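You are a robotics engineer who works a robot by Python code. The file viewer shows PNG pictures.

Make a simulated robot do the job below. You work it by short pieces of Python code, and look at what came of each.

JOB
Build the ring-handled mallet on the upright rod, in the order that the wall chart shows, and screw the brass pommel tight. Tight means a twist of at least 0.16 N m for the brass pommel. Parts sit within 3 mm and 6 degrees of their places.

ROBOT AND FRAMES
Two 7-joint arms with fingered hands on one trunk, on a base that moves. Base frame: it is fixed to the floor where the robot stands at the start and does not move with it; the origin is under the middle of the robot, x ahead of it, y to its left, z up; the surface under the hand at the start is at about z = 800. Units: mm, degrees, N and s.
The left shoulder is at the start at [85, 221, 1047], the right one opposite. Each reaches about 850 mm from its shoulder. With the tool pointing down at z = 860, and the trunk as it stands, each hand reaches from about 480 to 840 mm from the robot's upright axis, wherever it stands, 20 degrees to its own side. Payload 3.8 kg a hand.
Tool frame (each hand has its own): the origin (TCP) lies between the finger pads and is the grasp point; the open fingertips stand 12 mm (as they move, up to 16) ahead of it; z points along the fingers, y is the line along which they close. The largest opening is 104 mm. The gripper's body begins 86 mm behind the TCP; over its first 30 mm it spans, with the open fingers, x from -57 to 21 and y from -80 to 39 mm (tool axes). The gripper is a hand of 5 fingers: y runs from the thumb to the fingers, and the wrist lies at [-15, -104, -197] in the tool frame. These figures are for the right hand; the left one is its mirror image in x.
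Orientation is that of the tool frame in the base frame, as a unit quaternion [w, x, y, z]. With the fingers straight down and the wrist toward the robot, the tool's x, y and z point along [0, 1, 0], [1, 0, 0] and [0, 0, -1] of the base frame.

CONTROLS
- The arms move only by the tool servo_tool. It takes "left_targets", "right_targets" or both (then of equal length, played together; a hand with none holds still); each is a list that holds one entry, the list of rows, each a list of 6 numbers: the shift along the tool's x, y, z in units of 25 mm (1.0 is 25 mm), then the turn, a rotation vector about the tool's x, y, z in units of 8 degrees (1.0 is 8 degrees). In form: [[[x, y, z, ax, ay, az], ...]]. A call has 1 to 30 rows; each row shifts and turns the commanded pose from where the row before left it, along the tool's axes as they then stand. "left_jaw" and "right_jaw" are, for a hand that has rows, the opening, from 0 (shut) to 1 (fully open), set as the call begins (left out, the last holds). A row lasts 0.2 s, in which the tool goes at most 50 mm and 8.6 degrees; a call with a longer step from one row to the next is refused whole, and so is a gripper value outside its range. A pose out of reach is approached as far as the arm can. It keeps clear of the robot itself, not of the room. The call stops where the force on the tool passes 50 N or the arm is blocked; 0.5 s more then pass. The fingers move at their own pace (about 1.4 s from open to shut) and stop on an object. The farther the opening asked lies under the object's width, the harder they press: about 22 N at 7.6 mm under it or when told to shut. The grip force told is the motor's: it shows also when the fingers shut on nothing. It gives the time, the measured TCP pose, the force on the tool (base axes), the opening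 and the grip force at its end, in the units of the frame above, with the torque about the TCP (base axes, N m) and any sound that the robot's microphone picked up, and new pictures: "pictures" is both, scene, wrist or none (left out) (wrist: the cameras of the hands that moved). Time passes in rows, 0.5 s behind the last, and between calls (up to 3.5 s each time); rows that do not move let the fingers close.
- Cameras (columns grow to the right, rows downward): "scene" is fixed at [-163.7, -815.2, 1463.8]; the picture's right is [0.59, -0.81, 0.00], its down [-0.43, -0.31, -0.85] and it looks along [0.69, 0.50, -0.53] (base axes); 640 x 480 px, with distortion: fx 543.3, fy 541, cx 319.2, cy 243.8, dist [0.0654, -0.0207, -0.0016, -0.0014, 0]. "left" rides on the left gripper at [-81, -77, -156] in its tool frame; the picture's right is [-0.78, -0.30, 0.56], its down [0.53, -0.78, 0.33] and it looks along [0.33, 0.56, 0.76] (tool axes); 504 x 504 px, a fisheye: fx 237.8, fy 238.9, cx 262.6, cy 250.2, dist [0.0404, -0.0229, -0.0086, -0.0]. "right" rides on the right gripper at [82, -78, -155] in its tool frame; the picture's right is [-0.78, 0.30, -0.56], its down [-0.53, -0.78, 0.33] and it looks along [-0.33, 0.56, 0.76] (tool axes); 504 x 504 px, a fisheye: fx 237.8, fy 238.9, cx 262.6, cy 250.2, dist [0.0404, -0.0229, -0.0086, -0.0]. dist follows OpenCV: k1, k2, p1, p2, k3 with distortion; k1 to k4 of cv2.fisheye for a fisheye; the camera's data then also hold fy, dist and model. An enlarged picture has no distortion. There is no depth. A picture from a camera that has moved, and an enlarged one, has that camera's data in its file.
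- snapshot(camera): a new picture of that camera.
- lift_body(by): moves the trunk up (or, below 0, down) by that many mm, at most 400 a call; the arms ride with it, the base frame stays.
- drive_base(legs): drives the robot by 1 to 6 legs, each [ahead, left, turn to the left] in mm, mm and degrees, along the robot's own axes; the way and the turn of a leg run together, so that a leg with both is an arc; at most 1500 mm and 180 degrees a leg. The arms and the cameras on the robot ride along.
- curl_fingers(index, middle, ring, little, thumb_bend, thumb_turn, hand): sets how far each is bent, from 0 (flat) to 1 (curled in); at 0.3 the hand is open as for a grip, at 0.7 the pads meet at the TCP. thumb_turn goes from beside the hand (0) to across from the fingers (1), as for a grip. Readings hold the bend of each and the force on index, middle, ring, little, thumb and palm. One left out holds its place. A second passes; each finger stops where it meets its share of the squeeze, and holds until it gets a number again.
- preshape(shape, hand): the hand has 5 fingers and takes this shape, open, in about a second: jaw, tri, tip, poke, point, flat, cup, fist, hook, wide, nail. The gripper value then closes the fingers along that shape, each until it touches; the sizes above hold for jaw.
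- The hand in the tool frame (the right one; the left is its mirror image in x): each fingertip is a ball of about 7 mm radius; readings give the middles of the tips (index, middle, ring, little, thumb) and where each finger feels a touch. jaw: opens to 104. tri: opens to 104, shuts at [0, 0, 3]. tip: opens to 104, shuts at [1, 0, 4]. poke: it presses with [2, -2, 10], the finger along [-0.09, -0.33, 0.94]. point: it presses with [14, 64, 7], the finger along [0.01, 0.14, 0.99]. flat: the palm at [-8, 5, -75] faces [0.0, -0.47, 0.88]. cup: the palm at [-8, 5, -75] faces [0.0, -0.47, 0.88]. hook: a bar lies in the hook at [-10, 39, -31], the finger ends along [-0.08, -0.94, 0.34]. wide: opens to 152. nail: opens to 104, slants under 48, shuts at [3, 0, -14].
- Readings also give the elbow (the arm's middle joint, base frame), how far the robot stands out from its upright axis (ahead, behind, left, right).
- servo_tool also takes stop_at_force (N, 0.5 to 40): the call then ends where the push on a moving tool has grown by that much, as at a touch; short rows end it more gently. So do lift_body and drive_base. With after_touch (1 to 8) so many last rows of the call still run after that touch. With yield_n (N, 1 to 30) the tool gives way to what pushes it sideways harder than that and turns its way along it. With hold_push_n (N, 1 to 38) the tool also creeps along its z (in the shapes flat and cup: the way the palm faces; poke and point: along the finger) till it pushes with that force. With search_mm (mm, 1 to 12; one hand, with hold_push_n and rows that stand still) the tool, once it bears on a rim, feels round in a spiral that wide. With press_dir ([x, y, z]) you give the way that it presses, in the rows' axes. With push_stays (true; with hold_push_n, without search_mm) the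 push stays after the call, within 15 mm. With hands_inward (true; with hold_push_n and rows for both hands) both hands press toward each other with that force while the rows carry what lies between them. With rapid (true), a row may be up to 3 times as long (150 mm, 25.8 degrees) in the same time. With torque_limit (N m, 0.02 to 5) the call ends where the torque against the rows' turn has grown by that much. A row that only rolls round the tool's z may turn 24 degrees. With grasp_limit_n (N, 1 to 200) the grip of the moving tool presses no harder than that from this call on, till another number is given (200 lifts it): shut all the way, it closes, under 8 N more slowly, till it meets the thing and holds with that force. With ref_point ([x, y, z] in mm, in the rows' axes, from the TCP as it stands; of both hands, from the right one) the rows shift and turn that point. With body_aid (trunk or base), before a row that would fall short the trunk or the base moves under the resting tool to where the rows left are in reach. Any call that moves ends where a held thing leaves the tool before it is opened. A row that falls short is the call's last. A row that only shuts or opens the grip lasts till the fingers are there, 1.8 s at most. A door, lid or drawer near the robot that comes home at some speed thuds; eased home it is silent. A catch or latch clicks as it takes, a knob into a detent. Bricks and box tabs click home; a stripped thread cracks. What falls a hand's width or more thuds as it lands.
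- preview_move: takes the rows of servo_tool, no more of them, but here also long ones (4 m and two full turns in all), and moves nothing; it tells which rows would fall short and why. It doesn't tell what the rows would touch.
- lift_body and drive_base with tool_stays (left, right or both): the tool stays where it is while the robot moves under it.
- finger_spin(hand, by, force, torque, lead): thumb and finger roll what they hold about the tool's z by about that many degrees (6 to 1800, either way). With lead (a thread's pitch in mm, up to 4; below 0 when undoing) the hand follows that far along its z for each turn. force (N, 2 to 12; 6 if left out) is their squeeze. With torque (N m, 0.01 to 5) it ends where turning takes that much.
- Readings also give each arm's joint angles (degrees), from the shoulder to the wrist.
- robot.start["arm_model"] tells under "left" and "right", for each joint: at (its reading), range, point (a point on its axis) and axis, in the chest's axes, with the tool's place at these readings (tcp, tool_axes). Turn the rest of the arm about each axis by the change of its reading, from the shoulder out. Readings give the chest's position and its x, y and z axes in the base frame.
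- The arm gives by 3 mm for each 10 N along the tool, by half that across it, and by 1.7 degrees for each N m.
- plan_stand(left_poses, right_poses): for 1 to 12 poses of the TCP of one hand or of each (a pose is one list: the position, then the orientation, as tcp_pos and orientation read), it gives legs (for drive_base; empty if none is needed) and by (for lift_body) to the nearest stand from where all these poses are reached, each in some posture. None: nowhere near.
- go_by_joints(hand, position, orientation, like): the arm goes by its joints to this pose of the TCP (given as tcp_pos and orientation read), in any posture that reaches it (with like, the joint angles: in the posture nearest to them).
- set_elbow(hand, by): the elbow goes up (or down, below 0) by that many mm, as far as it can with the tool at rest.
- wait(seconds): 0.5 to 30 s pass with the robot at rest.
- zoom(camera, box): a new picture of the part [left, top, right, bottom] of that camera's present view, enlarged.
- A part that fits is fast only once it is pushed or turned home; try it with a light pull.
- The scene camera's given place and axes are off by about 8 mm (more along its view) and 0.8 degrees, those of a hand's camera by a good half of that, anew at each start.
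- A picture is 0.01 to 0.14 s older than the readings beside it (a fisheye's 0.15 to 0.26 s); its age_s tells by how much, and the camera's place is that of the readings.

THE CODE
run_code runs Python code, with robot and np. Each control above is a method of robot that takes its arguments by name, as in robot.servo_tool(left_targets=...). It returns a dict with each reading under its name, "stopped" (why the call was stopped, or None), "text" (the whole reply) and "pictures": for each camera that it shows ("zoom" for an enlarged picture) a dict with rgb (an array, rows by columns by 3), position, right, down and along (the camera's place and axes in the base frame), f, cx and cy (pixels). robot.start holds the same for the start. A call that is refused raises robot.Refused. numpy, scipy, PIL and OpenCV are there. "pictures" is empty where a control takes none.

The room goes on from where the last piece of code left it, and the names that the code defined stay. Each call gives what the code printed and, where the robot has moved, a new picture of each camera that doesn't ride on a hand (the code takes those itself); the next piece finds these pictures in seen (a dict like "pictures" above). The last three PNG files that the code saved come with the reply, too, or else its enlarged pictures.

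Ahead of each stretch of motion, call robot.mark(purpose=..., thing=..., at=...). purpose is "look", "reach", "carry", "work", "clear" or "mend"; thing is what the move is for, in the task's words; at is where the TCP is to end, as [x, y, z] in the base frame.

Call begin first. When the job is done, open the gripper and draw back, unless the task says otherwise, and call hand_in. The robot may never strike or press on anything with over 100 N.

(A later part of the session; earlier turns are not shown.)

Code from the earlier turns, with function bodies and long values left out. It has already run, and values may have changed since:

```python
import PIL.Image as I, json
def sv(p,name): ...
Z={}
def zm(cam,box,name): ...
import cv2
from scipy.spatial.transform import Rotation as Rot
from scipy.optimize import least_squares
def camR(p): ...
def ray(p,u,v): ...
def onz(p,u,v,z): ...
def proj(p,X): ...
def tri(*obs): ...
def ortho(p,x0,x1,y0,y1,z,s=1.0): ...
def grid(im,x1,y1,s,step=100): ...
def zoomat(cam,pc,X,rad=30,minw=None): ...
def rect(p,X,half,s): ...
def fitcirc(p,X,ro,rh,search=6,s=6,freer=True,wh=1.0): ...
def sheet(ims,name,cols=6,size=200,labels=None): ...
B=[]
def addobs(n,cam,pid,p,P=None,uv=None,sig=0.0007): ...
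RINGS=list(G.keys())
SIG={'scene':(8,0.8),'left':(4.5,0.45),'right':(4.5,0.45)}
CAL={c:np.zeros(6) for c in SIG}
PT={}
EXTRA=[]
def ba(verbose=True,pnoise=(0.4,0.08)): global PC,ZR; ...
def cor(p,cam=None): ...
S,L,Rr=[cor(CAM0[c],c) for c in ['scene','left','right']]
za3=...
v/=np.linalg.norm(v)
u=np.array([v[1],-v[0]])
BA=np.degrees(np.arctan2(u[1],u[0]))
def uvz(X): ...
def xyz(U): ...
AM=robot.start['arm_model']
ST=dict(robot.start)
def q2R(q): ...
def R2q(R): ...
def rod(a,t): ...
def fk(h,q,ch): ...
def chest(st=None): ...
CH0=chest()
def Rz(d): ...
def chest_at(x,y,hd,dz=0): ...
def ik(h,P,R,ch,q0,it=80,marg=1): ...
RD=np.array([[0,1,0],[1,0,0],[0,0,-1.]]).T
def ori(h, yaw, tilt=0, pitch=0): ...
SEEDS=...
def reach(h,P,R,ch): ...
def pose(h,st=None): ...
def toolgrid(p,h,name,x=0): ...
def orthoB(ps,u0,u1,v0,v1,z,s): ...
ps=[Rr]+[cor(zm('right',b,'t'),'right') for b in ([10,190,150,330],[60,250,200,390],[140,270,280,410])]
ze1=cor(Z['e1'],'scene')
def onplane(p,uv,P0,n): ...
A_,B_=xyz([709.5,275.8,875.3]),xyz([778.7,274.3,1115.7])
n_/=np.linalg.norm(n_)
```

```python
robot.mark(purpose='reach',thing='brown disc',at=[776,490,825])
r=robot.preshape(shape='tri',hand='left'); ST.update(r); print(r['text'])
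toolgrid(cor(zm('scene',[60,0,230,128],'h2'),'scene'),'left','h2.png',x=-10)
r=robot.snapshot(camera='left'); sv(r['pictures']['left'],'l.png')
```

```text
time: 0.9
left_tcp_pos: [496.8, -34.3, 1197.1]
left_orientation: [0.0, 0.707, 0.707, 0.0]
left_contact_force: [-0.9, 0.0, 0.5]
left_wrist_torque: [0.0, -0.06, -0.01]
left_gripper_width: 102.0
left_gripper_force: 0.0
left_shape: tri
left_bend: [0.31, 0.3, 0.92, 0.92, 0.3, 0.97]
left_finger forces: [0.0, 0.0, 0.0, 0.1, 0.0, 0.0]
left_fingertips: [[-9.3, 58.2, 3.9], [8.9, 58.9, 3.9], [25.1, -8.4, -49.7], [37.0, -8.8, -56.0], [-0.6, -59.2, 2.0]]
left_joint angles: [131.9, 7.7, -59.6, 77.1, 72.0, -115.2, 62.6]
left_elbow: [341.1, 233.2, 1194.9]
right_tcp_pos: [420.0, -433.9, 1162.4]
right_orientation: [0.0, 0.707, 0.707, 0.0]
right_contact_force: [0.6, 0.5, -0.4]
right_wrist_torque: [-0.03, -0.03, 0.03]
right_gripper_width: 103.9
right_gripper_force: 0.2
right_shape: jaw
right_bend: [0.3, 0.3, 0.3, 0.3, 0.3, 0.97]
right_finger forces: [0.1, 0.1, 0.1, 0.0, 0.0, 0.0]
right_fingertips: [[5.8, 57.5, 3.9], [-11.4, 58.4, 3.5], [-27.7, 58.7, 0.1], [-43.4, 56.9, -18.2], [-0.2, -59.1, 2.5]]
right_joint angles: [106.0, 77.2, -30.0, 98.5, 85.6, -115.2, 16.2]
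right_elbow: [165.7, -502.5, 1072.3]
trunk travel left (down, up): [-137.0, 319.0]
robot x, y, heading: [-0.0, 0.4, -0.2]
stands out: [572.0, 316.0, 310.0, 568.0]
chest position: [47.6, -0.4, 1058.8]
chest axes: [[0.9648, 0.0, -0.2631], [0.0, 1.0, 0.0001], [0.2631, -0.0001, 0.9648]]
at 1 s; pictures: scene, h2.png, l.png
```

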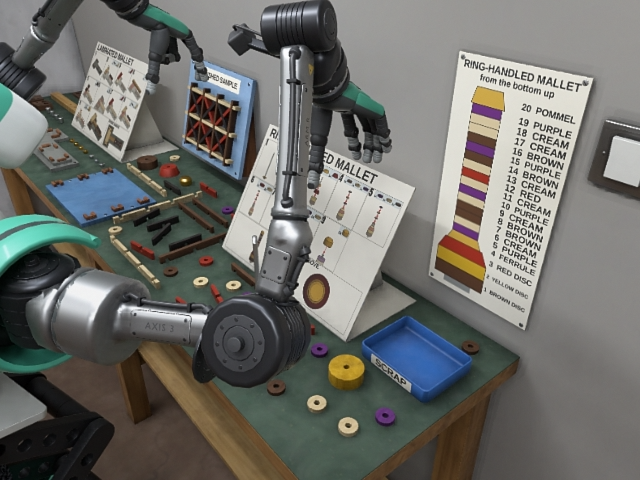

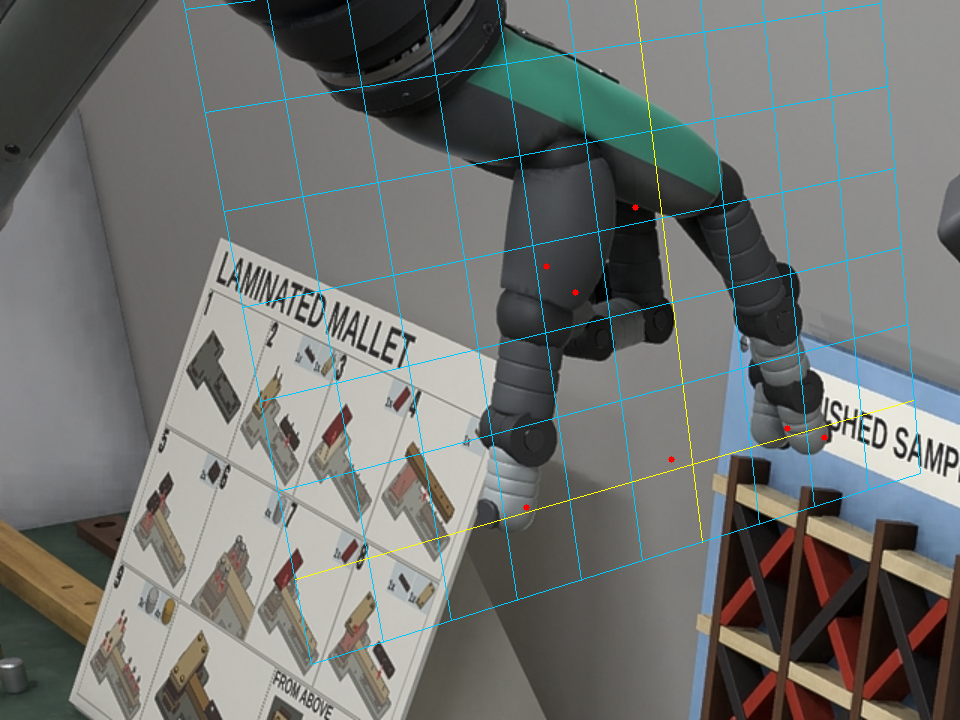

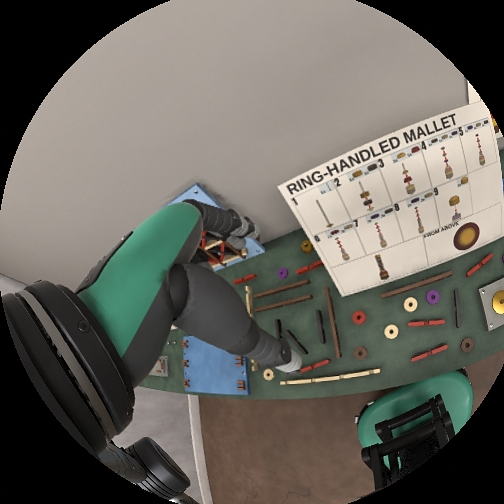

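```python
TZ=800.
STRIPS=[((585,689),(582,448)),((613,513),(618,428)),((684,438),(684,354)),((656,388),(423,390)),((620,365),(619,195)),((581,365),(579,195)),((650,224),(656,138)),((526,372),(447,343)),((543,301),(460,300)),((509,280),(441,230)),((542,185),(459,186)),((589,153),(421,153)),((403,257),(418,173)),((378,310),(375,68)),((530,32),(527,-136)),((455,-9),(436,-89)),((381,-1),(386,-83)),((494,-133),(414,-115)),((510,-163),(528,-246))]
SA=np.array([s[0] for s in STRIPS],float); SB=np.array([s[1] for s in STRIPS],float)
DIM={n:(15,8) for n in RINGS}; DIM.update(yellow=(30,24),brown=(30,24),redD=(30,22),ferr=(20,16),pom=(17,18))
ONTABLE=set(DIM); STACK=[816.]
def ext(d2,z,z0,z1):
    dz=np.maximum(z0-z,z-z1); return np.where((d2<0)&(dz<0),np.maximum(d2,dz),np.hypot(np.maximum(d2,0),np.maximum(dz,0)))
def box2(U,V,u0,u1,v0,v1):
    a=np.maximum(u0-U,U-u1); b=np.maximum(v0-V,V-v1); return np.where((a<0)&(b<0),np.maximum(a,b),np.hypot(np.maximum(a,0),np.maximum(b,0)))
def prism(U,V,Zz,poly,v0,v1):
    poly=np.array(poly,float); Q=np.c_[U,Zz]; d=np.full(len(U),1e9); ins=np.ones(len(U),bool)
    for i in range(len(poly)):
        a,b=poly[i],poly[(i+1)%len(poly)]; e=b-a; t=np.clip((Q-a)@e/(e@e),0,1); d=np.minimum(d,np.linalg.norm(Q-a-t[:,None]*e,axis=1))
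        ins&=(e[0]*(Q[:,1]-a[1])-e[1]*(Q[:,0]-a[0]))>=0
    return ext(np.where(ins,-d,d),V,v0,v1)
def sdfs(X,skip=()):
    U,V,Zz=X[:,:2]@u,X[:,:2]@v,X[:,2]; D={}
    D['table']=ext(box2(U,V,322,800,-516,2000),Zz,700,TZ)
    D['wall']=772+(V+455)*0.0095-U
    D['easel1']=prism(U,V,Zz,[(558,800),(750,800),(712,1068),(700,1068)],-298,127)
    D['easel2']=prism(U,V,Zz,[(582,800),(775,800),(735,1068),(722,1068)],737,1200)
    D['board']=prism(U,V,Zz,[(707,872),(790,872),(790,1116),(776,1116)],272,575)
    D['lattice']=prism(U,V,Zz,[(690,900),(730,890),(780,1060),(738,1072)],298,550)
    D['tray']=ext(box2(U,V,562,664,-480,-346)-10,Zz,790,832)
    D['blue']=ext(box2(U,V,350,545,412,690),Zz,790,828)
    D['plate']=ext(box2(U,V,380,472,-270,-178),Zz,790,812)
    rd=np.linalg.norm(X[:,:2]-PT['rodtop'][:2],axis=1)
    D['rod']=ext(rd-4,Zz,800,PT['rodtop'][2])
    D['stack']=np.minimum(ext(rd-30,Zz,800,min(STACK[0],886)),ext(rd-15,Zz,800,STACK[0]))
    Q=np.c_[U,V][:,None,:]; e=SB-SA; t=np.clip(((Q-SA)*e).sum(2)/(e*e).sum(1),0,1); d=np.linalg.norm(Q-SA-t[...,None]*e,axis=2).min(1)-4
    D['strip']=ext(d,Zz,790,816)
    for n in ONTABLE:
        D[n]=ext(np.linalg.norm(X[:,:2]-PT[n][:2],axis=1)-DIM[n][0],Zz,790,TZ+DIM[n][1])
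    for s in skip: D.pop(s,None)
    return D
def chain(pts,k=4):
    pts=np.array(pts,float); return np.concatenate([pts[i]+np.linspace(0,1,k,endpoint=False)[:,None]*(pts[i+1]-pts[i]) for i in range(len(pts)-1)]+[pts[-1:]])
def hand(h,w,shape='tri'):
    y=w/2+7; zt=9-((w-50)/50)**2*5.5; f=(104-w)/104
    out=[]
    for x0,x1 in ([(12,9),(-10,-9)] if shape=='tri' else [(12,2)]):
        out.append(chain([(x0,20,-80,11),(x0,42-f*14,-40,11),((x0+x1)/2,y-4+f*14,zt-20,10),(x1,y,zt,7.5)]))
    out.append(chain([(5,-30,-90,16),(3,-45+f*14,-52,13),(1,-y+2-f*12,zt-20,10.5),(0,-y,zt-1,7.5)]))
    for x in ([-28,-45] if shape=='tri' else [-10,-28,-45]): out.append(chain([(x,20,-80,11),(x,20,-40,10),(x+3,0,-36,9),(x+4,-8,-50,8)],2))
    for x in (8,-18,-44): out.append(chain([(x,18,-86,14),(x*0.7-4,-45,-115,20)],3))
    out.append(np.array([(-15,-55,-135,40),(-15,-80,-165,42),(-15,-104,-197,62),(97,-97,-182,33),(55,-90,-170,18)],float))
    Hs=np.concatenate(out)
    if h=='left': Hs[:,0]*=-1
    return Hs
def clear(h,P,R,w,skip=(),shape='tri',arm=None,part=None):
    Hs=hand(h,w,shape); X=P+Hs[:,:3]@R.T; r=Hs[:,3]
    if arm is not None:
        A=chain([(*arm[5],45),(*arm[3],50),(*arm[1],60)],7); X=np.r_[X,A[:,:3]]; r=np.r_[r,A[:,3]]
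    if part: X=np.r_[X,[P]]; r=np.r_[r,part]
    D=sdfs(X,skip); m={k:(d-r).min() for k,d in D.items()}; k=min(m,key=m.get); return m[k],k
def gpose(h,n,yaw,tilt,hgt,w,pitch=0):
    R=ori(h,yaw,tilt,pitch); zt=9-((w-50)/50)**2*5.5
    return np.r_[PT[n][:2],TZ+hgt]-R@np.array([0,0,zt]),R
def scan(n,tilts,hands=('left','right'),shape='tri',extra=12):
    r,hh=DIM[n]; w=2*r+extra; hg=7.5 if hh<10 else hh*0.62
    for h in hands:
        for t in tilts:
            row=[]
            for yw in range(-120,121,15):
                P,R=gpose(h,n,yw+BA,t,hg,w); c,k=clear(h,P,R,w,skip=(n,'table'),shape=shape); row.append('%d:%.0f%s'%(yw,c,k[:2] if c<8 else ''))
            print(n,h[0],t,' '.join(row))
for n in ['brown','yellow','redD','ferr']: scan(n,[0,28])
scan('pom',[0],shape='tip')
for n in RINGS: scan(n,[0])
```

```text
brown l 0 -120:-64ea -105:-43ea -90:-20ea -75:-9ea -60:-0ea -45:8st -30:1st -15:-3st 0:-5st 15:-3st 30:1st 45:8 60:14 75:-17la 90:-20bo 105:-13bo 120:-18wa
brown l 28 -120:-60wa -105:-46wa -90:-65ea -75:-91ea -60:-59ea -45:-41ea -30:-32ea -15:-25ea 0:-24ea 15:-21ea 30:-9ea 45:3ea 60:9 75:9 90:9 105:9 120:4st
brown r 0 -120:-41ea -105:-23ea -90:-46ea -75:-46ea -60:-16ea -45:8 -30:1st -15:-3st 0:-5st 15:-3st 30:1st 45:8st 60:17 75:19 90:10 105:-13la 120:-23la
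brown r 28 -120:-14ea -105:7ea -90:9 -75:9 -60:8 -45:5st -30:-0st -15:-3st 0:-5st 15:-3st 30:2st 45:9 60:-26la 75:-61la 90:-66bo 105:-47wa 120:-61wa
yellow l 0 -120:3ro -105:-18ro -90:8ro -75:5ro -60:-13ro -45:-12ro -30:-0tr -15:-2tr 0:-1tr 15:-2tr 30:-1tr 45:5tr 60:13 75:10 90:11 105:11 120:16
yellow l 28 -120:-33ea -105:-40ea -90:-19ea -75:-7tr -60:-6tr -45:-3tr -30:-24ro -15:-61ro 0:-27ro 15:0tr 30:3tr 45:10 60:11 75:9 90:12 105:13 120:18
yellow r 0 -120:7ea -105:9 -90:3ro -75:-14ro -60:-11ro -45:4tr -30:-1tr -15:-18ro 0:-1tr 15:-2tr 30:-0tr 45:6tr 60:13 75:10 90:11 105:11 120:16
yellow r 28 -120:-32ro -105:-58ro -90:-19ro -75:16 -60:16 -45:8 -30:3tr -15:0tr 0:-2tr 15:-5tr 30:-5tr 45:-6tr 60:-6tr 75:-7tr 90:-7tr 105:-7tr 120:-0tr
redD l 0 -120:-10la -105:-18la -90:-9la -75:-8bo -60:-6bo -45:6la -30:4bo -15:3bo 0:4bo 15:3bo 30:4bo 45:11 60:-9la 75:-41la 90:-44bo 105:-46bo 120:-42wa
redD l 28 -120:-85wa -105:-70wa -90:-47wa -75:-27ea -60:-43ea -45:-42ea -30:-9ea -15:3bo 0:4br 15:1br 30:1br 45:1br 60:10 75:7br 90:7br 105:10 120:-12la
redD r 0 -120:-42wa -105:-28wa -90:-6wa -75:5la -60:-2ea -45:5ea -30:3bo -15:3bo 0:1la 15:-10la 30:-18la 45:-9la 60:-13la 75:-9la 90:-17la 105:-39la 120:-62la
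redD r 28 -120:-2ea -105:10 -90:9 -75:10 -60:10 -45:11 -30:11 -15:7po 0:-0la 15:-9la 30:-18bo 45:-21bo 60:-49la 75:-83la 90:-84bo 105:-72wa 120:-86wa
ferr l 0 -120:-60wa -105:-67bo -90:-48la -75:-36la -60:-11la -45:8 -30:14 -15:13 0:11 15:-15ea 30:-44ea 45:-44ea 60:-45ea 75:-61ea 90:-84ea 105:-87wa 120:-100wa
ferr l 28 -120:-143wa -105:-129wa -90:-105wa -75:-74wa -60:-78bo -45:-65la -30:-27la -15:-16bo 0:-9bo 15:-8bo 30:9 45:-1ea 60:-18ea 75:-39ea 90:-43ea 105:-59ea 120:-75ea
ferr r 0 -120:-99wa -105:-85wa -90:-63wa -75:-42bo -60:-47la -45:-27la -30:-8ea -15:-8ea 0:-5ea 15:-19ea 30:-38ea 45:-52ea 60:-65ea 75:-81ea 90:-54ea 105:-39ea 120:-62wa
ferr r 28 -120:-27bo -105:-17bo -90:-7la -75:0ea -60:-18ea -45:-32ea -30:-42ea -15:-50ea 0:-67ea 15:-79ea 30:-81ea 45:-69ea 60:-42ea 75:-77wa 90:-107wa 105:-130wa 120:-144wa
pom l 0 -120:-45bo -105:-31la -90:-28la -75:-26la -60:-25la -45:-25la -30:-23la -15:-17la 0:-7la 15:-9la 30:-10la 45:-9la 60:-16la 75:-48la 90:-51bo 105:-38bo 120:-51wa
pom r 0 -120:-50wa -105:-38bo -90:-22bo -75:-4la -60:-7la -45:-9la -30:-10la -15:-9la 0:-7la 15:-17la 30:-23la 45:-25la 60:-25la 75:-26la 90:-28la 105:-47la 120:-70la
red l 0 -120:19 -105:16 -90:15 -75:17 -60:20 -45:22 -30:24 -15:23 0:24 15:23 30:24 45:19 60:16 75:15 90:17 105:7ea 120:-5ea
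red r 0 -120:-5ea -105:17 -90:15 -75:16 -60:19 -45:22 -30:24 -15:23 0:24 15:23 30:23 45:19 60:16 75:15 90:17 105:15 120:16
brL l 0 -120:8 -105:5st -90:5st -75:8st -60:15 -45:9 -30:5st -15:2st 0:2st 15:3st 30:6st 45:8st 60:5st 75:4st 90:6st 105:4st 120:6st
brL r 0 -120:9 -105:6st -90:5st -75:7st -60:13 -45:10 -30:6st -15:3st 0:2st 15:3st 30:5st 45:7st 60:5st 75:4st 90:6st 105:4st 120:7st
crA l 0 -120:1st -105:-5st -90:-4st -75:-3st -60:-6st -45:1st -30:9 -15:17 0:25 15:29 30:25 45:18 60:10 75:2st 90:-4st 105:-4st 120:3st
crA r 0 -120:1st -105:-5st -90:-4st -75:-4st -60:-5st -45:1st -30:9 -15:17 0:25 15:27 30:26 45:19 60:11 75:3st 90:-4st 105:-4st 120:2st
crB l 0 -120:1pu -105:-0pu -90:2pu -75:-0pu -60:-1st -45:-6st -30:-7st -15:-8st 0:-7st 15:-8st 30:-7st 45:-5st 60:-1st 75:3pu 90:1pu 105:3pu 120:-1ea
crB r 0 -120:-1ea -105:-0pu -90:2pu -75:-0pu -60:-2st -45:-6st -30:-7st -15:-8st 0:-7st 15:-8st 30:-7st 45:-5st 60:-0st 75:3pu 90:1pu 105:3pu 120:3st
puM l 0 -120:8cr -105:3cr -90:1cr -75:3cr -60:-1st -45:-6st -30:-7st -15:-8st 0:-7st 15:-10ro 30:-7st 45:-6st 60:-2ro 75:-10ro 90:2ro 105:-0cr 120:0ea
puM r 0 -120:0ea -105:3cr -90:1cr -75:3cr -60:-2st -45:-6st -30:-7st -15:-8st 0:-7st 15:-8st 30:-7st 45:-5st 60:-9ro 75:-0cr 90:2cr 105:-10ro 120:-1ro
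brM l 0 -120:4st -105:3st -90:7st -75:13 -60:12 -45:14 -30:10 -15:3st 0:-0st 15:3st 30:-0st 45:1st 60:3ro 75:-10ro 90:-15ro 105:-25ro 120:-52ro
brM r 0 -120:5st -105:3st -90:6st -75:13 -60:12 -45:15 -30:9 -15:2st 0:-0st 15:4st 30:-0st 45:2st 60:3st 75:-0ro 90:-27ro 105:-54ro 120:-47ro
crBoard l 0 -120:3st -105:-0st -90:3st -75:10 -60:15 -45:7st -30:2st -15:2st 0:3st 15:1st 30:5st 45:3st 60:1st 75:4st 90:4st 105:10 120:17
crBoard r 0 -120:3st -105:0st -90:4st -75:11 -60:15 -45:7st -30:2st -15:2st 0:3st 15:1st 30:6st 45:3st 60:1st 75:4st 90:5st 105:10 120:18
puFar l 0 -120:-68la -105:-46la -90:-20la -75:-16la -60:-10bo -45:-13la -30:-12la -15:-15la 0:-5la 15:2st 30:-1ea 45:-30ea 60:-26ea 75:-10ea 90:-21ea 105:-37wa 120:-50wa
puFar r 0 -120:-49wa -105:-41bo -90:-50bo -75:-47la -60:-15la -45:9 -30:4st -15:1st 0:0st 15:1st 30:3bo 45:5bo 60:-3ea 75:-22ea 90:-26ea 105:-19ea 120:-16la
brR l 0 -120:-30ro -105:-47ro -90:-40ro -75:-19ro -60:3pl -45:9 -30:16 -15:24 0:19 15:12 30:6pl 45:2pl 60:-1pl 75:-2pl 90:-1pl 105:-2pl 120:-1pl
brR r 0 -120:-48ro -105:-39ro -90:-17ro -75:-3ro -60:3pl -45:8pl -30:15 -15:23 0:19 15:11 30:5pl 45:1pl 60:-1pl 75:-2pl 90:-1pl 105:-2pl 120:-1pl
puR1 l 0 -120:2st -105:2ye -90:2ro -75:-10ro -60:-11ro -45:-37ro -30:-62ro -15:-40ro 0:-14ro 15:11 30:4st 45:2st 60:5st 75:2st 90:2ye 105:5ye 120:-1ea
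puR1 r 0 -120:-11ea -105:1ea -90:3ye -75:-13ro -60:-40ro -45:-62ro -30:-38ro -15:-11ro 0:-11ro 15:2ro 30:4st 45:1st 60:5st 75:2st 90:2ye 105:4ye 120:3pl
crR1 l 0 -120:4ro -105:2ro -90:-16ro -75:-17ro -60:1ro -45:14 -30:10 -15:6ye 0:5ye 15:6ye 30:5ye 45:7ye 60:12 75:15 90:12 105:13 120:16
crR1 r 0 -120:0ro -105:-17ro -90:-16ro -75:4ro -60:2ro -45:-22ro -30:4ro -15:5ye 0:5ye 15:6ye 30:5ye 45:7ye 60:13 75:16 90:12 105:12 120:16
crR2 l 0 -120:21 -105:15 -90:12 -75:13 -60:11 -45:8pu -30:8 -15:8 0:7pu 15:10 30:16 45:20 60:14 75:11 90:12 105:12 120:11
crR2 r 0 -120:22 -105:16 -90:12 -75:12 -60:11 -45:7pu -30:8 -15:8 0:7pu 15:10 30:16 45:20 60:14 75:11 90:12 105:12 120:11
puR2 l 0 -120:26 -105:22 -90:21 -75:19 -60:18 -45:12 -30:9 -15:9 0:12 15:18 30:21 45:23 60:28 75:29 90:24 105:17 120:11
puR2 r 0 -120:32 -105:30 -90:29 -75:26 -60:19 -45:13 -30:9 -15:9 0:12 15:18 30:21 45:21 60:19 75:19 90:21 105:17 120:11
brFar l 0 -120:-70wa -105:-46wa -90:-20wa -75:-13ea -60:-6ea -45:-1wa -30:2tr -15:-1tr 0:-2tr 15:-0tr 30:3tr 45:9 60:-14wa 75:-47wa 90:-75wa 105:-96wa 120:-110wa
brFar r 0 -120:-109wa -105:-95wa -90:-73wa -75:-44wa -60:-11wa -45:-17ea -30:-12ea -15:-0tr 0:-2tr 15:-1tr 30:2tr 45:-2wa 60:-5wa 75:-5wa 90:-22wa 105:-48wa 120:-72wa
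crFar l 0 -120:-66wa -105:-42ea -90:-68ea -75:-76ea -60:-53ea -45:-34ea -30:-15ea -15:5ea 0:14 15:14 30:-3la 45:-37la 60:-47bo 75:-42wa 90:-70wa 105:-92wa 120:-105wa
crFar r 0 -120:-104wa -105:-90wa -90:-74ea -75:-51ea -60:-40ea -45:-56ea -30:-34ea -15:-4ea 0:14 15:15 30:9 45:3wa 60:-22la 75:-48la 90:-54la 105:-72bo 120:-67wa
at 1 s; pictures: none, as the robot has not moved
```

```python
def ikm(h,P,R,ch,q0):
    # IK, then spread the redundancy toward the middle of the ranges; returns joint margin
    q,e=ik(h,P,R,ch,q0,80)
    if e>1: return q,-e
    lim=AM[h]['lim']
    def mg(q): return np.minimum(q-lim[:,0],lim[:,1]-q)
    for k in range(25):
        p,r,Ps,As=fk(h,q,ch); J=np.r_[np.cross(As,p-Ps).T,200*As.T]; n=np.linalg.svd(J)[2][-1]
        c=lambda q:(1/(mg(q)+5)**2).sum()
        if c(q+n)>c(q-n): n=-n
        q2,e=ik(h,P,R,ch,q+5*n,10)
        if e>1 or c(q2)>=c(q): break
        q=q2
    return q,mg(q).min()
SEEDS={'left':[AM['left']['q0'],np.array([70,30,-50,70,70,-70,20.])],'right':[AM['right']['q0'],np.array([70,30,-50,70,70,-70,20.])]}
def best(h,P,R,ch):
    return max((ikm(h,P,R,ch,s) for s in SEEDS[h]),key=lambda a:a[1])
def standch(u0,v0,hd): b=xyz([u0,v0,0]); return chest_at(b[0],b[1],hd+BA)
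rt=PT['rodtop']
TASKS=[('left','brown',70,28),('left','redD',60,28),('left','ferr',30,26),('left','puFar',18,0),('left','crFar',8,0),('left','crBoard',-60,0),('left','brL',-60,0),('left','red',-45,0),('left','crA',-20,0),('left','crB',-90,0),('left','brM',-50,0),('left','pom',0,0),
 ('right','yellow',-60,28),('right','brR',-15,0),('right','puR1',75,0),('right','puR2',45,0),('right','crR1',70,0),('right','crR2',45,0),('right','brFar',30,0)]
for sd in [(0,0,14),(0,130,-12),(-30,150,-20),(0,-100,0)]:
    ch=standch(*sd); print('STAND',sd)
    print('  ',' '.join('%s:%.0f'%(n,best(h,*gpose(h,n,y+BA,t,10,40),ch)[1]) for h,n,y,t in TASKS))
    for h in ['left','right']:
        for t,zs in [(0,(1065,975)),(28,(1070,830))]:
            print('  ',h,t,' '.join('%d:%.0f'%(y,min(best(h,np.r_[rt[:2],z],ori(h,y+BA,t),ch)[1] for z in zs)) for y in (range(-90,31,20) if h=='left' else range(-30,91,20))))
```

```text
STAND (0, 0, 14)
   brown:42 redD:56 ferr:43 puFar:45 crFar:-253 crBoard:32 brL:22 red:36 crA:24 crB:34 brM:26 pom:42 yellow:2 brR:-48 puR1:35 puR2:31 crR1:25 crR2:19 brFar:44
   left 0 -90:1 -70:5 -50:6 -30:2 -10:-47 10:-127 30:-85
   left 28 -90:-66 -70:2 -50:12 -30:15 -10:13 10:6 30:-47
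   right 0 -30:-24 -10:-22 10:-15 30:2 50:8 70:15 90:22
   right 28 -30:-64 -10:-31 10:2 30:12 50:22 70:15 90:7
STAND (0, 130, -12)
   brown:45 redD:43 ferr:43 puFar:34 crFar:46 crBoard:3 brL:7 red:20 crA:19 crB:47 brM:30 pom:50 yellow:30 brR:14 puR1:32 puR2:33 crR1:29 crR2:36 brFar:-154
   left 0 -90:10 -70:12 -50:10 -30:4 -10:-32 10:-114 30:-161
   left 28 -90:-7 -70:15 -50:22 -30:22 -10:18 10:10 30:-6
   right 0 -30:16 -10:16 10:21 30:27 50:27 70:21 90:15
   right 28 -30:9 -10:19 10:31 30:26 50:17 70:8 90:-8
STAND (-30, 150, -20)
   brown:39 redD:43 ferr:43 puFar:34 crFar:44 crBoard:3 brL:7 red:20 crA:19 crB:48 brM:36 pom:51 yellow:46 brR:28 puR1:27 puR2:-23 crR1:26 crR2:34 brFar:-366
   left 0 -90:17 -70:19 -50:17 -30:11 -10:2 10:-67 30:-102
   left 28 -90:-8 -70:22 -50:28 -30:29 -10:25 10:17 30:5
   right 0 -30:24 -10:30 10:33 30:33 50:29 70:21 90:13
   right 28 -30:23 -10:33 10:34 30:26 50:14 70:-2 90:-34
STAND (0, -100, 0)
   brown:-19 redD:41 ferr:57 puFar:46 crFar:-181 crBoard:36 brL:12 red:23 crA:5 crB:39 brM:6 pom:31 yellow:5 brR:-33 puR1:36 puR2:35 crR1:22 crR2:21 brFar:50
   left 0 -90:39 -70:37 -50:33 -30:33 -10:26 10:20 30:15
   left 28 -90:29 -70:39 -50:35 -30:25 -10:19 10:19 30:18
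   right 0 -30:11 -10:7 10:5 30:7 50:12 70:19 90:27
   right 28 -30:-36 -10:-24 10:2 30:12 50:23 70:26 90:16
at 1 s; pictures: none, as the robot has not moved
```

```python
from scipy.spatial.transform import Slerp
def upd(r):
    ST.update({k:v for k,v in r.items() if k!='pictures'}); return r
def brief(r,hs=('left','right')):
    print('t',r['time'],'stopped:',r['stopped'])
    for h in hs:
        print(' ',h,'tcp',r[h+'_tcp_pos'],'F',r[h+'_contact_force'],'T',r[h+'_wrist_torque'],'w',r[h+'_gripper_width'],'grip',r[h+'_gripper_force'],'ff',r[h+'_finger forces'],'\n    q',r[h+'_joint angles'],'elbow',r[h+'_elbow'],'tips',[r[h+'_fingertips'][i] for i in (0,1,4)])
    ex=[l for l in r['text'].split('\n') if not l.startswith(('left_','right_','time','trunk travel','robot x','stands out','chest'))]
    if ex: print('  ',ex)
robot.mark(purpose='reach',thing='yellow disc',at=[398,-471,825])
upd(robot.preshape(shape='tri',hand='right'))
robot.mark(purpose='reach',thing='brown disc',at=[776,490,825])
r=upd(robot.drive_base(legs=[[-10,136,-28]])); print(r['text'])
for c in ['left','right']: sv(robot.snapshot(camera=c)['pictures'][c],c+'.png')
```

```text
time: 3.5
left_tcp_pos: [443.5, -128.1, 1197.1]
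left_orientation: [-0.001, 0.86, 0.511, -0.001]
left_contact_force: [0.0, 0.2, -0.1]
left_wrist_torque: [-0.03, -0.01, 0.04]
left_gripper_width: 102.0
left_gripper_force: 0.1
left_shape: tri
left_bend: [0.31, 0.3, 0.95, 0.96, 0.3, 0.97]
left_finger forces: [0.1, 0.1, 0.0, 0.1, 0.0, 0.1]
left_fingertips: [[-9.3, 58.2, 3.9], [8.9, 58.9, 3.9], [24.7, -7.4, -55.2], [36.0, -8.9, -61.9], [-0.7, -59.9, 1.7]]
left_joint angles: [132.0, 7.7, -59.6, 77.1, 72.1, -115.2, 62.6]
left_elbow: [434.2, 183.8, 1191.1]
right_tcp_pos: [187.3, -442.3, 1164.9]
right_orientation: [0.002, 0.86, 0.511, -0.001]
right_contact_force: [1.1, -0.2, 0.2]
right_wrist_torque: [-0.05, -0.02, 0.03]
right_gripper_width: 101.9
right_gripper_force: 0.0
right_shape: tri
right_bend: [0.31, 0.3, 0.95, 0.96, 0.3, 0.97]
right_finger forces: [0.0, 0.1, 0.0, 0.0, 0.1, 0.0]
right_fingertips: [[8.8, 58.2, 3.3], [-9.0, 59.2, 3.2], [-24.5, -6.6, -55.0], [-36.1, -9.0, -62.3], [0.8, -59.6, 1.7]]
right_joint angles: [105.9, 77.3, -29.9, 98.5, 85.7, -115.1, 16.2]
right_elbow: [-72.0, -384.4, 1074.7]
trunk travel left (down, up): [-137.0, 319.0]
robot x, y, heading: [22.5, 141.6, -28.6]
stands out: [571.0, 357.0, 342.0, 567.0]
chest position: [65.5, 116.4, 1057.4]
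chest axes: [[0.8472, -0.4619, -0.2625], [0.4784, 0.8782, -0.0013], [0.2311, -0.1245, 0.9649]]
at 4 s; pictures: scene, left.png, right.png
```

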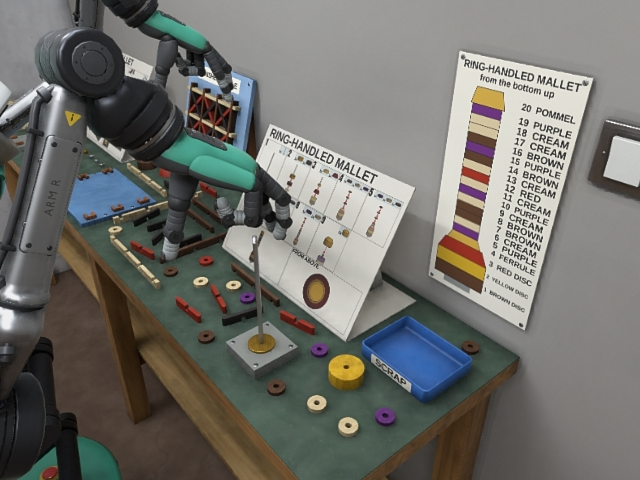

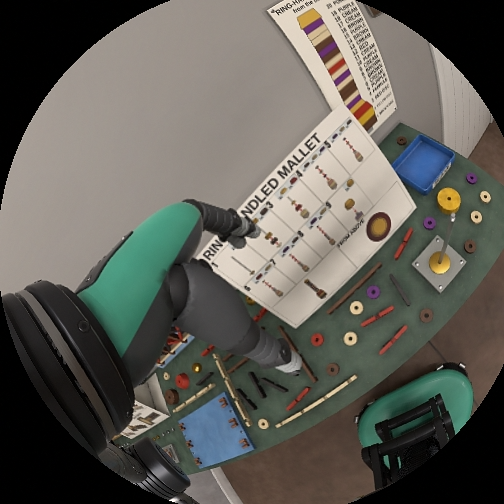

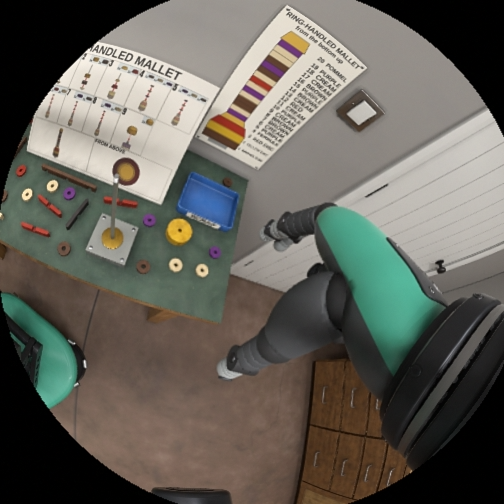

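```python
PID=[0]
TOPR={n:(15,4.5) for n in RINGS}; TOPR.update(yellow=(30,4.5),brown=(30,4.5),redD=(22,4.5),ferr=(15,4.5),pom=(12,0),rodtop=(3,0),flange=(24.3,0))
PT['flange']=np.r_[PT['rodtop'][:2],816.]
def snap(cam): p=robot.snapshot(camera=cam)['pictures'][cam]; p['cam']=cam; return p
def observe(cam,names,search=4,maxang=62,pid=None,add=True):
    if pid is None: PID[0]+=1; pid=PID[0]
    pc=snap(cam); pcc=cor(pc); ims=[];lab=[];res={}
    for n in names:
        X=PT[n]; d=X-pcc['position']; ang=np.degrees(np.arccos(d@pcc['along']/np.linalg.norm(d)))
        if ang>maxang: continue
        ro,rh=TOPR[n]
        try: p=zoomat(cam,pcc,X,ro+search+6)
        except Exception as ex: print(n,ex); continue
        q=cor(p); P,r1,r2,vis=fitcirc(q,X,ro,rh,search=search if n!='rodtop' else min(search,2.5),s=6 if n!='rodtop' else 16,freer=(n!='rodtop'))
        ok=abs(r1-ro)<(0.45 if n in RINGS else 1.2) and (not rh or abs(r2-rh)<0.45)
        res[n]=(P,r1,r2); Z[n+cam]=p
        if ok and add: addobs(n,cam,pid,p,uv=proj(q,P)[0],sig=0.0007 if n not in('pom','flange') else 0.0015)
        ims.append(vis); lab.append('%s %s%s'%(n,cam[0],'' if ok else ' X')); print(' ',n,cam,P-X,'r %.2f %.2f'%(r1,r2),'' if ok else 'REJ')
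    return ims,lab
def drop(n,cam,pid=None):
    pid=PID[0] if pid is None else pid
    B[:]=[b for b in B if not(b['n']==n and b['pid']==(cam,pid))]
for n,c in [('brown','scene'),('redD','scene'),('ferr','left'),('pom','scene')]: addobs(n,c,0,Z[n+c],P=Z[n+c+'P'],sig=0.001)
a1,l1=observe('left',['red','brL','crA','crB','puM','brM','crBoard','crFar','brown','redD','pom','brR','puR1','yellow','rodtop','flange'],search=6)
a2,l2=observe('right',['crA','crB','puM','brM','brR','puR1','puR2','crR1','crR2','brFar','yellow','rodtop','flange'],search=6)
a3,l3=observe('scene',['puM','brM','flange'],pid=0)
sheet(a1+a2+a3,'s.png',cols=7,size=180,labels=l1+l2+l3)
```

```text
red left [ 0.  -2.8  0. ] r 14.88 4.63 
  brL left [ 0.2 -1.7  0. ] r 14.71 4.72 
  crA left [-0.8 -1.9  0. ] r 14.99 4.52 
  crB left [-1.4 -2.2  0. ] r 14.95 4.53 
  puM left [-2.3 -2.   0. ] r 14.79 4.71 
  brM left [-2.8  0.3  0. ] r 14.95 4.46 
  crBoard left [ 3.7 -2.8  0. ] r 15.00 4.51 
  crFar left [ 6.1 -7.9  0. ] r 15.09 4.46 
  brown left [ 6.4 -6.8  0. ] r 29.38 4.39 
  redD left [ 6.6 -5.   0. ] r 22.21 4.46 
  pom left [ 2.  -9.7  0. ] r 11.67 1.69 
  brR left [-5.5 -1.7  0. ] r 14.73 4.63 
  puR1 left [-4.9 -2.5  0. ] r 14.86 4.59 
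  yellow left [-5.7 -2.9  0. ] r 29.56 4.59 
  rodtop left [-2.5 -1.   0. ] r 3.00 1.00 
  flange left [-2.2 -4.6  0. ] r 24.14 1.22 
  crA right [-0.7 -0.1  0. ] r 15.06 4.38 
  crB right [-1.   0.2  0. ] r 15.11 4.39 
  puM right [-1.7  0.2  0. ] r 14.78 4.57 
  brM right [-2.   1.4  0. ] r 14.62 4.69 
  brR right [-3.7  0.9  0. ] r 14.70 4.73 
  puR1 right [-3.1  0.4  0. ] r 14.84 4.59 
  puR2 right [-4.5  0.4  0. ] r 14.89 4.61 
  crR1 right [-3.7  1.2  0. ] r 14.98 4.53 
  crR2 right [-4.2  1.1  0. ] r 14.99 4.54 
  brFar right [-4.2 -1.4  0. ] r 14.97 4.52 
  yellow right [-3.5  0.7  0. ] r 29.44 4.58 
  rodtop right [-1.9  1.9  0. ] r 3.00 1.00 
  flange right [3.1 1.6 0. ] r 24.30 1.19 
  puM scene [0.1 0.6 0. ] r 14.91 4.46 
  brM scene [-0.2  0.6  0. ] r 14.95 4.49 
  flange scene [7.  5.5 0. ] r 24.28 4.40
at 4 s; pictures: s.png
```

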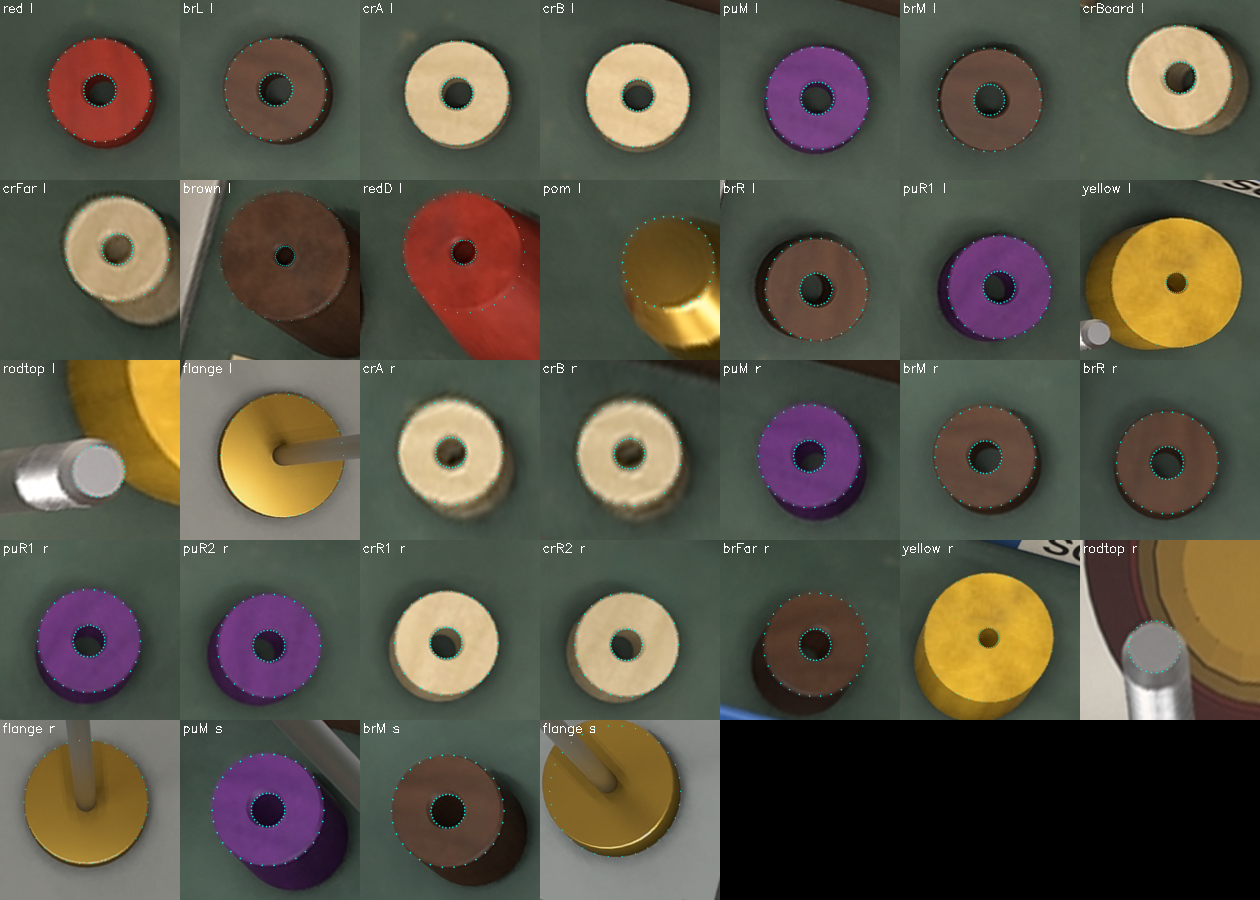

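```python
drop('flange','scene',0)
for b in B: b['st']=0 if b['pid'][1]==0 else 1
CUR=1; STN={0:np.zeros(3),1:np.zeros(3)}; u0_,v0_=u.copy(),v.copy(); BA0=BA; OFF=np.zeros(2); PIV=np.array([450.,-100,0])
_addobs=addobs
def addobs(n,cam,pid,p,P=None,uv=None,sig=0.0007):
    _addobs(n,cam,pid,p,P,uv,sig); B[-1]['st']=0 if cam=='scene' else CUR
from scipy.sparse import lil_matrix
def ba(verbose=1,pnoise=(0.3,0.06)):
    global ZR,PC,u,v,BA,OFF
    names=sorted({b['n'] for b in B}); pids=sorted({b['pid'] for b in B if b['cam']!='scene'},key=str); cams=list(SIG); sts=sorted(STN)
    x0=[*np.concatenate([CAL[c] for c in cams]),ZR]
    for p in pids: x0+=list(PC.get(p,np.zeros(6)))
    k1=len(x0)
    for s_ in sts: x0+=list(STN[s_])
    k0=len(x0)
    for n in names: x0+=list(PT[n])
    ci=np.array([cams.index(b['cam']) for b in B]); pi=np.array([pids.index(b['pid']) if b['cam']!='scene' else -1 for b in B]); ni=np.array([names.index(b['n']) for b in B]); si=np.array([sts.index(b['st']) for b in B])
    O=np.array([b['o'] for b in B]);RR=np.array([b['R'] for b in B]);D=np.array([b['d'] for b in B]);S_=np.array([b['sig'] for b in B])
    ri=[names.index(n) for n in names if n in RINGS]; ssig=np.array([[0.01,0.01,0.001] if s_==CUR else [8,8,1] for s_ in sts])
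    def f(x,full=True):
        C=x[:18].reshape(3,6); PP=np.r_[x[19:k1].reshape(-1,6),np.zeros((1,6))]; X=x[k0:].reshape(-1,3); SS=x[k1:k0].reshape(-1,3)
        Y=X[ni]-PIV; Y[:,:2]-=SS[si,:2]; th=np.radians(SS[si,2]); Y=np.c_[np.cos(th)*Y[:,0]+np.sin(th)*Y[:,1],-np.sin(th)*Y[:,0]+np.cos(th)*Y[:,1],Y[:,2]]+PIV
        c=C[ci]+PP[pi]; w=np.einsum('nji,nj->ni',RR,Y-O)-c[:,:3]
        w=Rot.from_rotvec(np.radians(c[:,3:])).inv().apply(w); dist=np.linalg.norm(w,axis=1); e=w/dist[:,None]-D
        if not full: return e*dist[:,None]
        r=[(e/S_[:,None]).ravel()]
        for i,cn in enumerate(cams): r+= [C[i,:3]/(SIG[cn][0]*.7),C[i,3:]/(SIG[cn][1]*.7)]
        r+=[(PP[:-1,:3]/pnoise[0]).ravel(),(PP[:-1,3:]/pnoise[1]).ravel(),(X[ri,2]-x[18])/0.1,(SS/ssig).ravel()]
        for fn in EXTRA: r.append(np.atleast_1d(fn(dict(zip(names,X)),x[18])))
        return np.concatenate(r)
    s=least_squares(f,np.array(x0),loss='soft_l1',f_scale=2.0,x_scale='jac',max_nfev=40); x=s.x
    for i,cn in enumerate(cams): CAL[cn]=x[6*i:6*i+6]
    ZR=x[18]; PC={p:x[19+6*i:25+6*i] for i,p in enumerate(pids)}
    for i,s_ in enumerate(sts): STN[s_]=x[k1+3*i:k1+3*i+3]
    for i,n in enumerate(names): PT[n]=x[k0+3*i:k0+3*i+3]
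    # bench axes from fixed landmarks
    A_=np.array([PT[n][:2] for n in BREF]); B_=np.array([BREF[n] for n in BREF]); a_,b_=A_-A_.mean(0),B_-B_.mean(0)
    BA=np.degrees(np.arctan2((b_[:,0]*a_[:,1]-b_[:,1]*a_[:,0]).sum(),(a_*b_).sum())); u,v=Rz(BA)[:2,0],Rz(BA)[:2,1]; OFF=B_.mean(0)-[A_.mean(0)@u,A_.mean(0)@v]
    e=np.linalg.norm(f(x,False),axis=1); sd=np.sqrt(np.diag(np.linalg.pinv(s.jac.T@s.jac)))
    if verbose:
        for i,cn in enumerate(cams): print(cn,np.round(CAL[cn],2).tolist(),'sd',np.round(sd[6*i:6*i+6],2).tolist())
        print('ring top z %.2f +- %.2f rms %.2f'%(ZR,sd[18],np.sqrt((e**2).mean())),'worst',[(B[i]['n'],B[i]['pid'],round(float(e[i]),2)) for i in np.argsort(-e)[:4]],'stands',{k:np.round(w,2).tolist() for k,w in STN.items()})
        for i,n in enumerate(names):
            if verbose>1 or n=='rodtop': print(' ',n,PT[n],sd[k0+3*i:k0+3*i+3],uvz(PT[n]))
BREF={n:np.array([PT[n][:2]@u,PT[n][:2]@v]) for n in ['red','brL','crA','crB','puM','brM','crBoard','puFar','brR','puR1','crR1','crR2','puR2','brFar']}
def uvz(X): return np.array([X[:2]@u+OFF[0],X[:2]@v+OFF[1],X[2]])
def xyz(U): return np.r_[(U[0]-OFF[0])*u+(U[1]-OFF[1])*v,U[2]]
_cor=cor
def cor(p,cam=None,st=None):
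    q=_cor(p,cam); st=(0 if q['cam']=='scene' else CUR) if st is None else st
    s=STN[st]; R=Rz(s[2]); q['position']=R@(q['position']-PIV)+PIV+[s[0],s[1],0]
    for k in ('right','down','along'): q[k]=R@q[k]
    return q
import inspect
def sdfs(X,skip=()):
    U,V,Zz=X[:,:2]@u+OFF[0],X[:,:2]@v+OFF[1],X[:,2]; D={}
    D['table']=ext(box2(U,V,322,800,-516,2000),Zz,700,TZ)
    D['wall']=WALL[0]+(V+455)*WALL[1]-U
    D['easel1']=prism(U,V,Zz,[(558,800),(750,800),(712,1068),(700,1068)],-298,127)
    D['easel2']=prism(U,V,Zz,[(582,800),(775,800),(735,1068),(722,1068)],737,1200)
    D['board']=prism(U,V,Zz,*BOARD); D['lattice']=prism(U,V,Zz,*LATT)
    D['tray']=ext(box2(U,V,562,664,-480,-346)-10,Zz,790,832)
    D['blue']=ext(box2(U,V,350,545,412,690),Zz,790,828)
    D['plate']=ext(box2(U,V,380,472,-270,-178),Zz,790,PLZ)
    rd=np.linalg.norm(X[:,:2]-PT['rodtop'][:2],axis=1)
    D['rod']=ext(rd-4,Zz,800,PT['rodtop'][2])
    D['stack']=np.minimum(ext(rd-30,Zz,800,min(STACK[0],PT['flange'][2]+66)),ext(rd-15,Zz,800,STACK[0]))
    Q=np.c_[U,V][:,None,:]; e=SB-SA; t=np.clip(((Q-SA)*e).sum(2)/(e*e).sum(1),0,1); d=np.linalg.norm(Q-SA-t[...,None]*e,axis=2).min(1)-4
    D['strip']=ext(d,Zz,790,TZ+16)
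    for n in ONTABLE: D[n]=ext(np.linalg.norm(X[:,:2]-PT[n][:2],axis=1)-DIM[n][0],Zz,790,TZ+DIM[n][1])
    for s in skip: D.pop(s,None)
    return D
WALL=[772,0.0095]; PLZ=820; BOARD=([(707,872),(790,872),(790,1116),(776,1116)],272,575); LATT=([(690,900),(730,890),(780,1060),(738,1072)],298,550)
EXTRA[:]=[lambda X,zr:np.r_[(zr-807)/4,(X['ferr'][2]-zr-8)/3]]
ba(2)
zm('scene',[215,300,315,375],'f1')
pc=snap('left'); p=zoomat('left',cor(pc),xyz([720,430,900]),190); Z['latL']=p; sv(p,'f2.png')
zm('scene',[420,40,620,340],'f3');
```

```text
scene [-0.78, -3.3, -2.35, 0.13, 0.3, -0.1] sd [3.62, 2.8, 4.59, 0.1, 0.2, 0.15]
left [-0.53, 6.86, 1.23, -0.29, -0.08, 0.44] sd [2.53, 3.01, 2.19, 0.16, 0.14, 0.19]
right [3.75, -0.3, 3.77, -0.33, -0.4, -0.11] sd [2.68, 2.21, 2.28, 0.15, 0.15, 0.18]
ring top z 809.56 +- 3.15 rms 0.21 worst [('crFar', ('scene', 0), 0.73), ('rodtop', ('scene', 0), 0.52), ('brR', ('right', 0), 0.49), ('brM', ('left', 1), 0.44)] stands {0: [0.27, 0.27, -0.65], 1: [-0.0, -0.0, 0.0]}
  brFar [ 576.7 -610.6  809.6] [3.7 4.  3.2] [ 715.  -450.3  809.6]
  brL [432.7   0.4 809.6] [3.1 3.5 3.2] [420.7 104.2 809.6]
  brM [ 326.9 -210.9  809.5] [2.6 3.  3.2] [ 372.  -127.1  809.5]
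  brR [ 304.6 -390.9  809.6] [2.6 3.  3.2] [ 396.1 -306.9  809.6]
  brown [783.8 490.6 823.7] [7.7 9.7 6.2] [636.  667.4 823.7]
  crA [441.7 -80.2 809.6] [3.1 3.3 3.2] [449.9  28.5 809.6]
  crB [ 470.6 -144.2  809.6] [3.1 3.3 3.2] [494.1 -26.1 809.6]
  crBoard [476.4 239.6 809.6] [3.7 4.5 3.2] [402.3 346.6 809.6]
  crFar [866.2 464.  809.6] [6.2 6.5 3.2] [722.4 662.6 809.6]
  crR1 [ 314.1 -464.8  809.6] [2.6 3.2 3.2] [ 424.1 -375.9  809.6]
  crR2 [ 305.7 -528.2  809.6] [2.7 3.3 3.2] [ 432.  -439.4  809.6]
  ferr [732.7  -0.2 817.6] [4.8 4.1 4.3] [711.1 179.7 817.6]
  flange [ 354.9 -318.2  828.2] [2.8 3.1 3.9] [ 426.3 -223.8  828.2]
  pom [763.2 305.4 822.3] [6.8 7.2 5.4] [663.1 483.1 822.3]
  puFar [707.7  95.5 809.6] [4.4 4.3 3.2] [662.6 265.9 809.6]
  puM [ 456.5 -194.3  809.5] [3.  3.2 3.2] [493.2 -78.1 809.5]
  puR1 [ 415.8 -398.1  809.6] [2.9 3.2 3.2] [ 505.5 -285.6  809.6]
  puR2 [ 354.  -563.9  809.6] [2.9 3.5 3.2] [ 487.7 -461.7  809.6]
  red [505.4 -30.9 809.6] [3.4 3.5 3.2] [499.   92.3 809.6]
  redD [786.4 400.  822. ] [7.2 8.2 5.7] [661.5 580.4 822. ]
  rodtop [ 354.8 -318.5 1044.2] [2.6 2.9 2.4] [ 426.3 -224.1 1044.2]
  yellow [ 392.1 -469.   825.6] [2.8 3.3 3.2] [ 500.5 -360.1  825.6]
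at 4 s; pictures: f1.png, f2.png, f3.png
```

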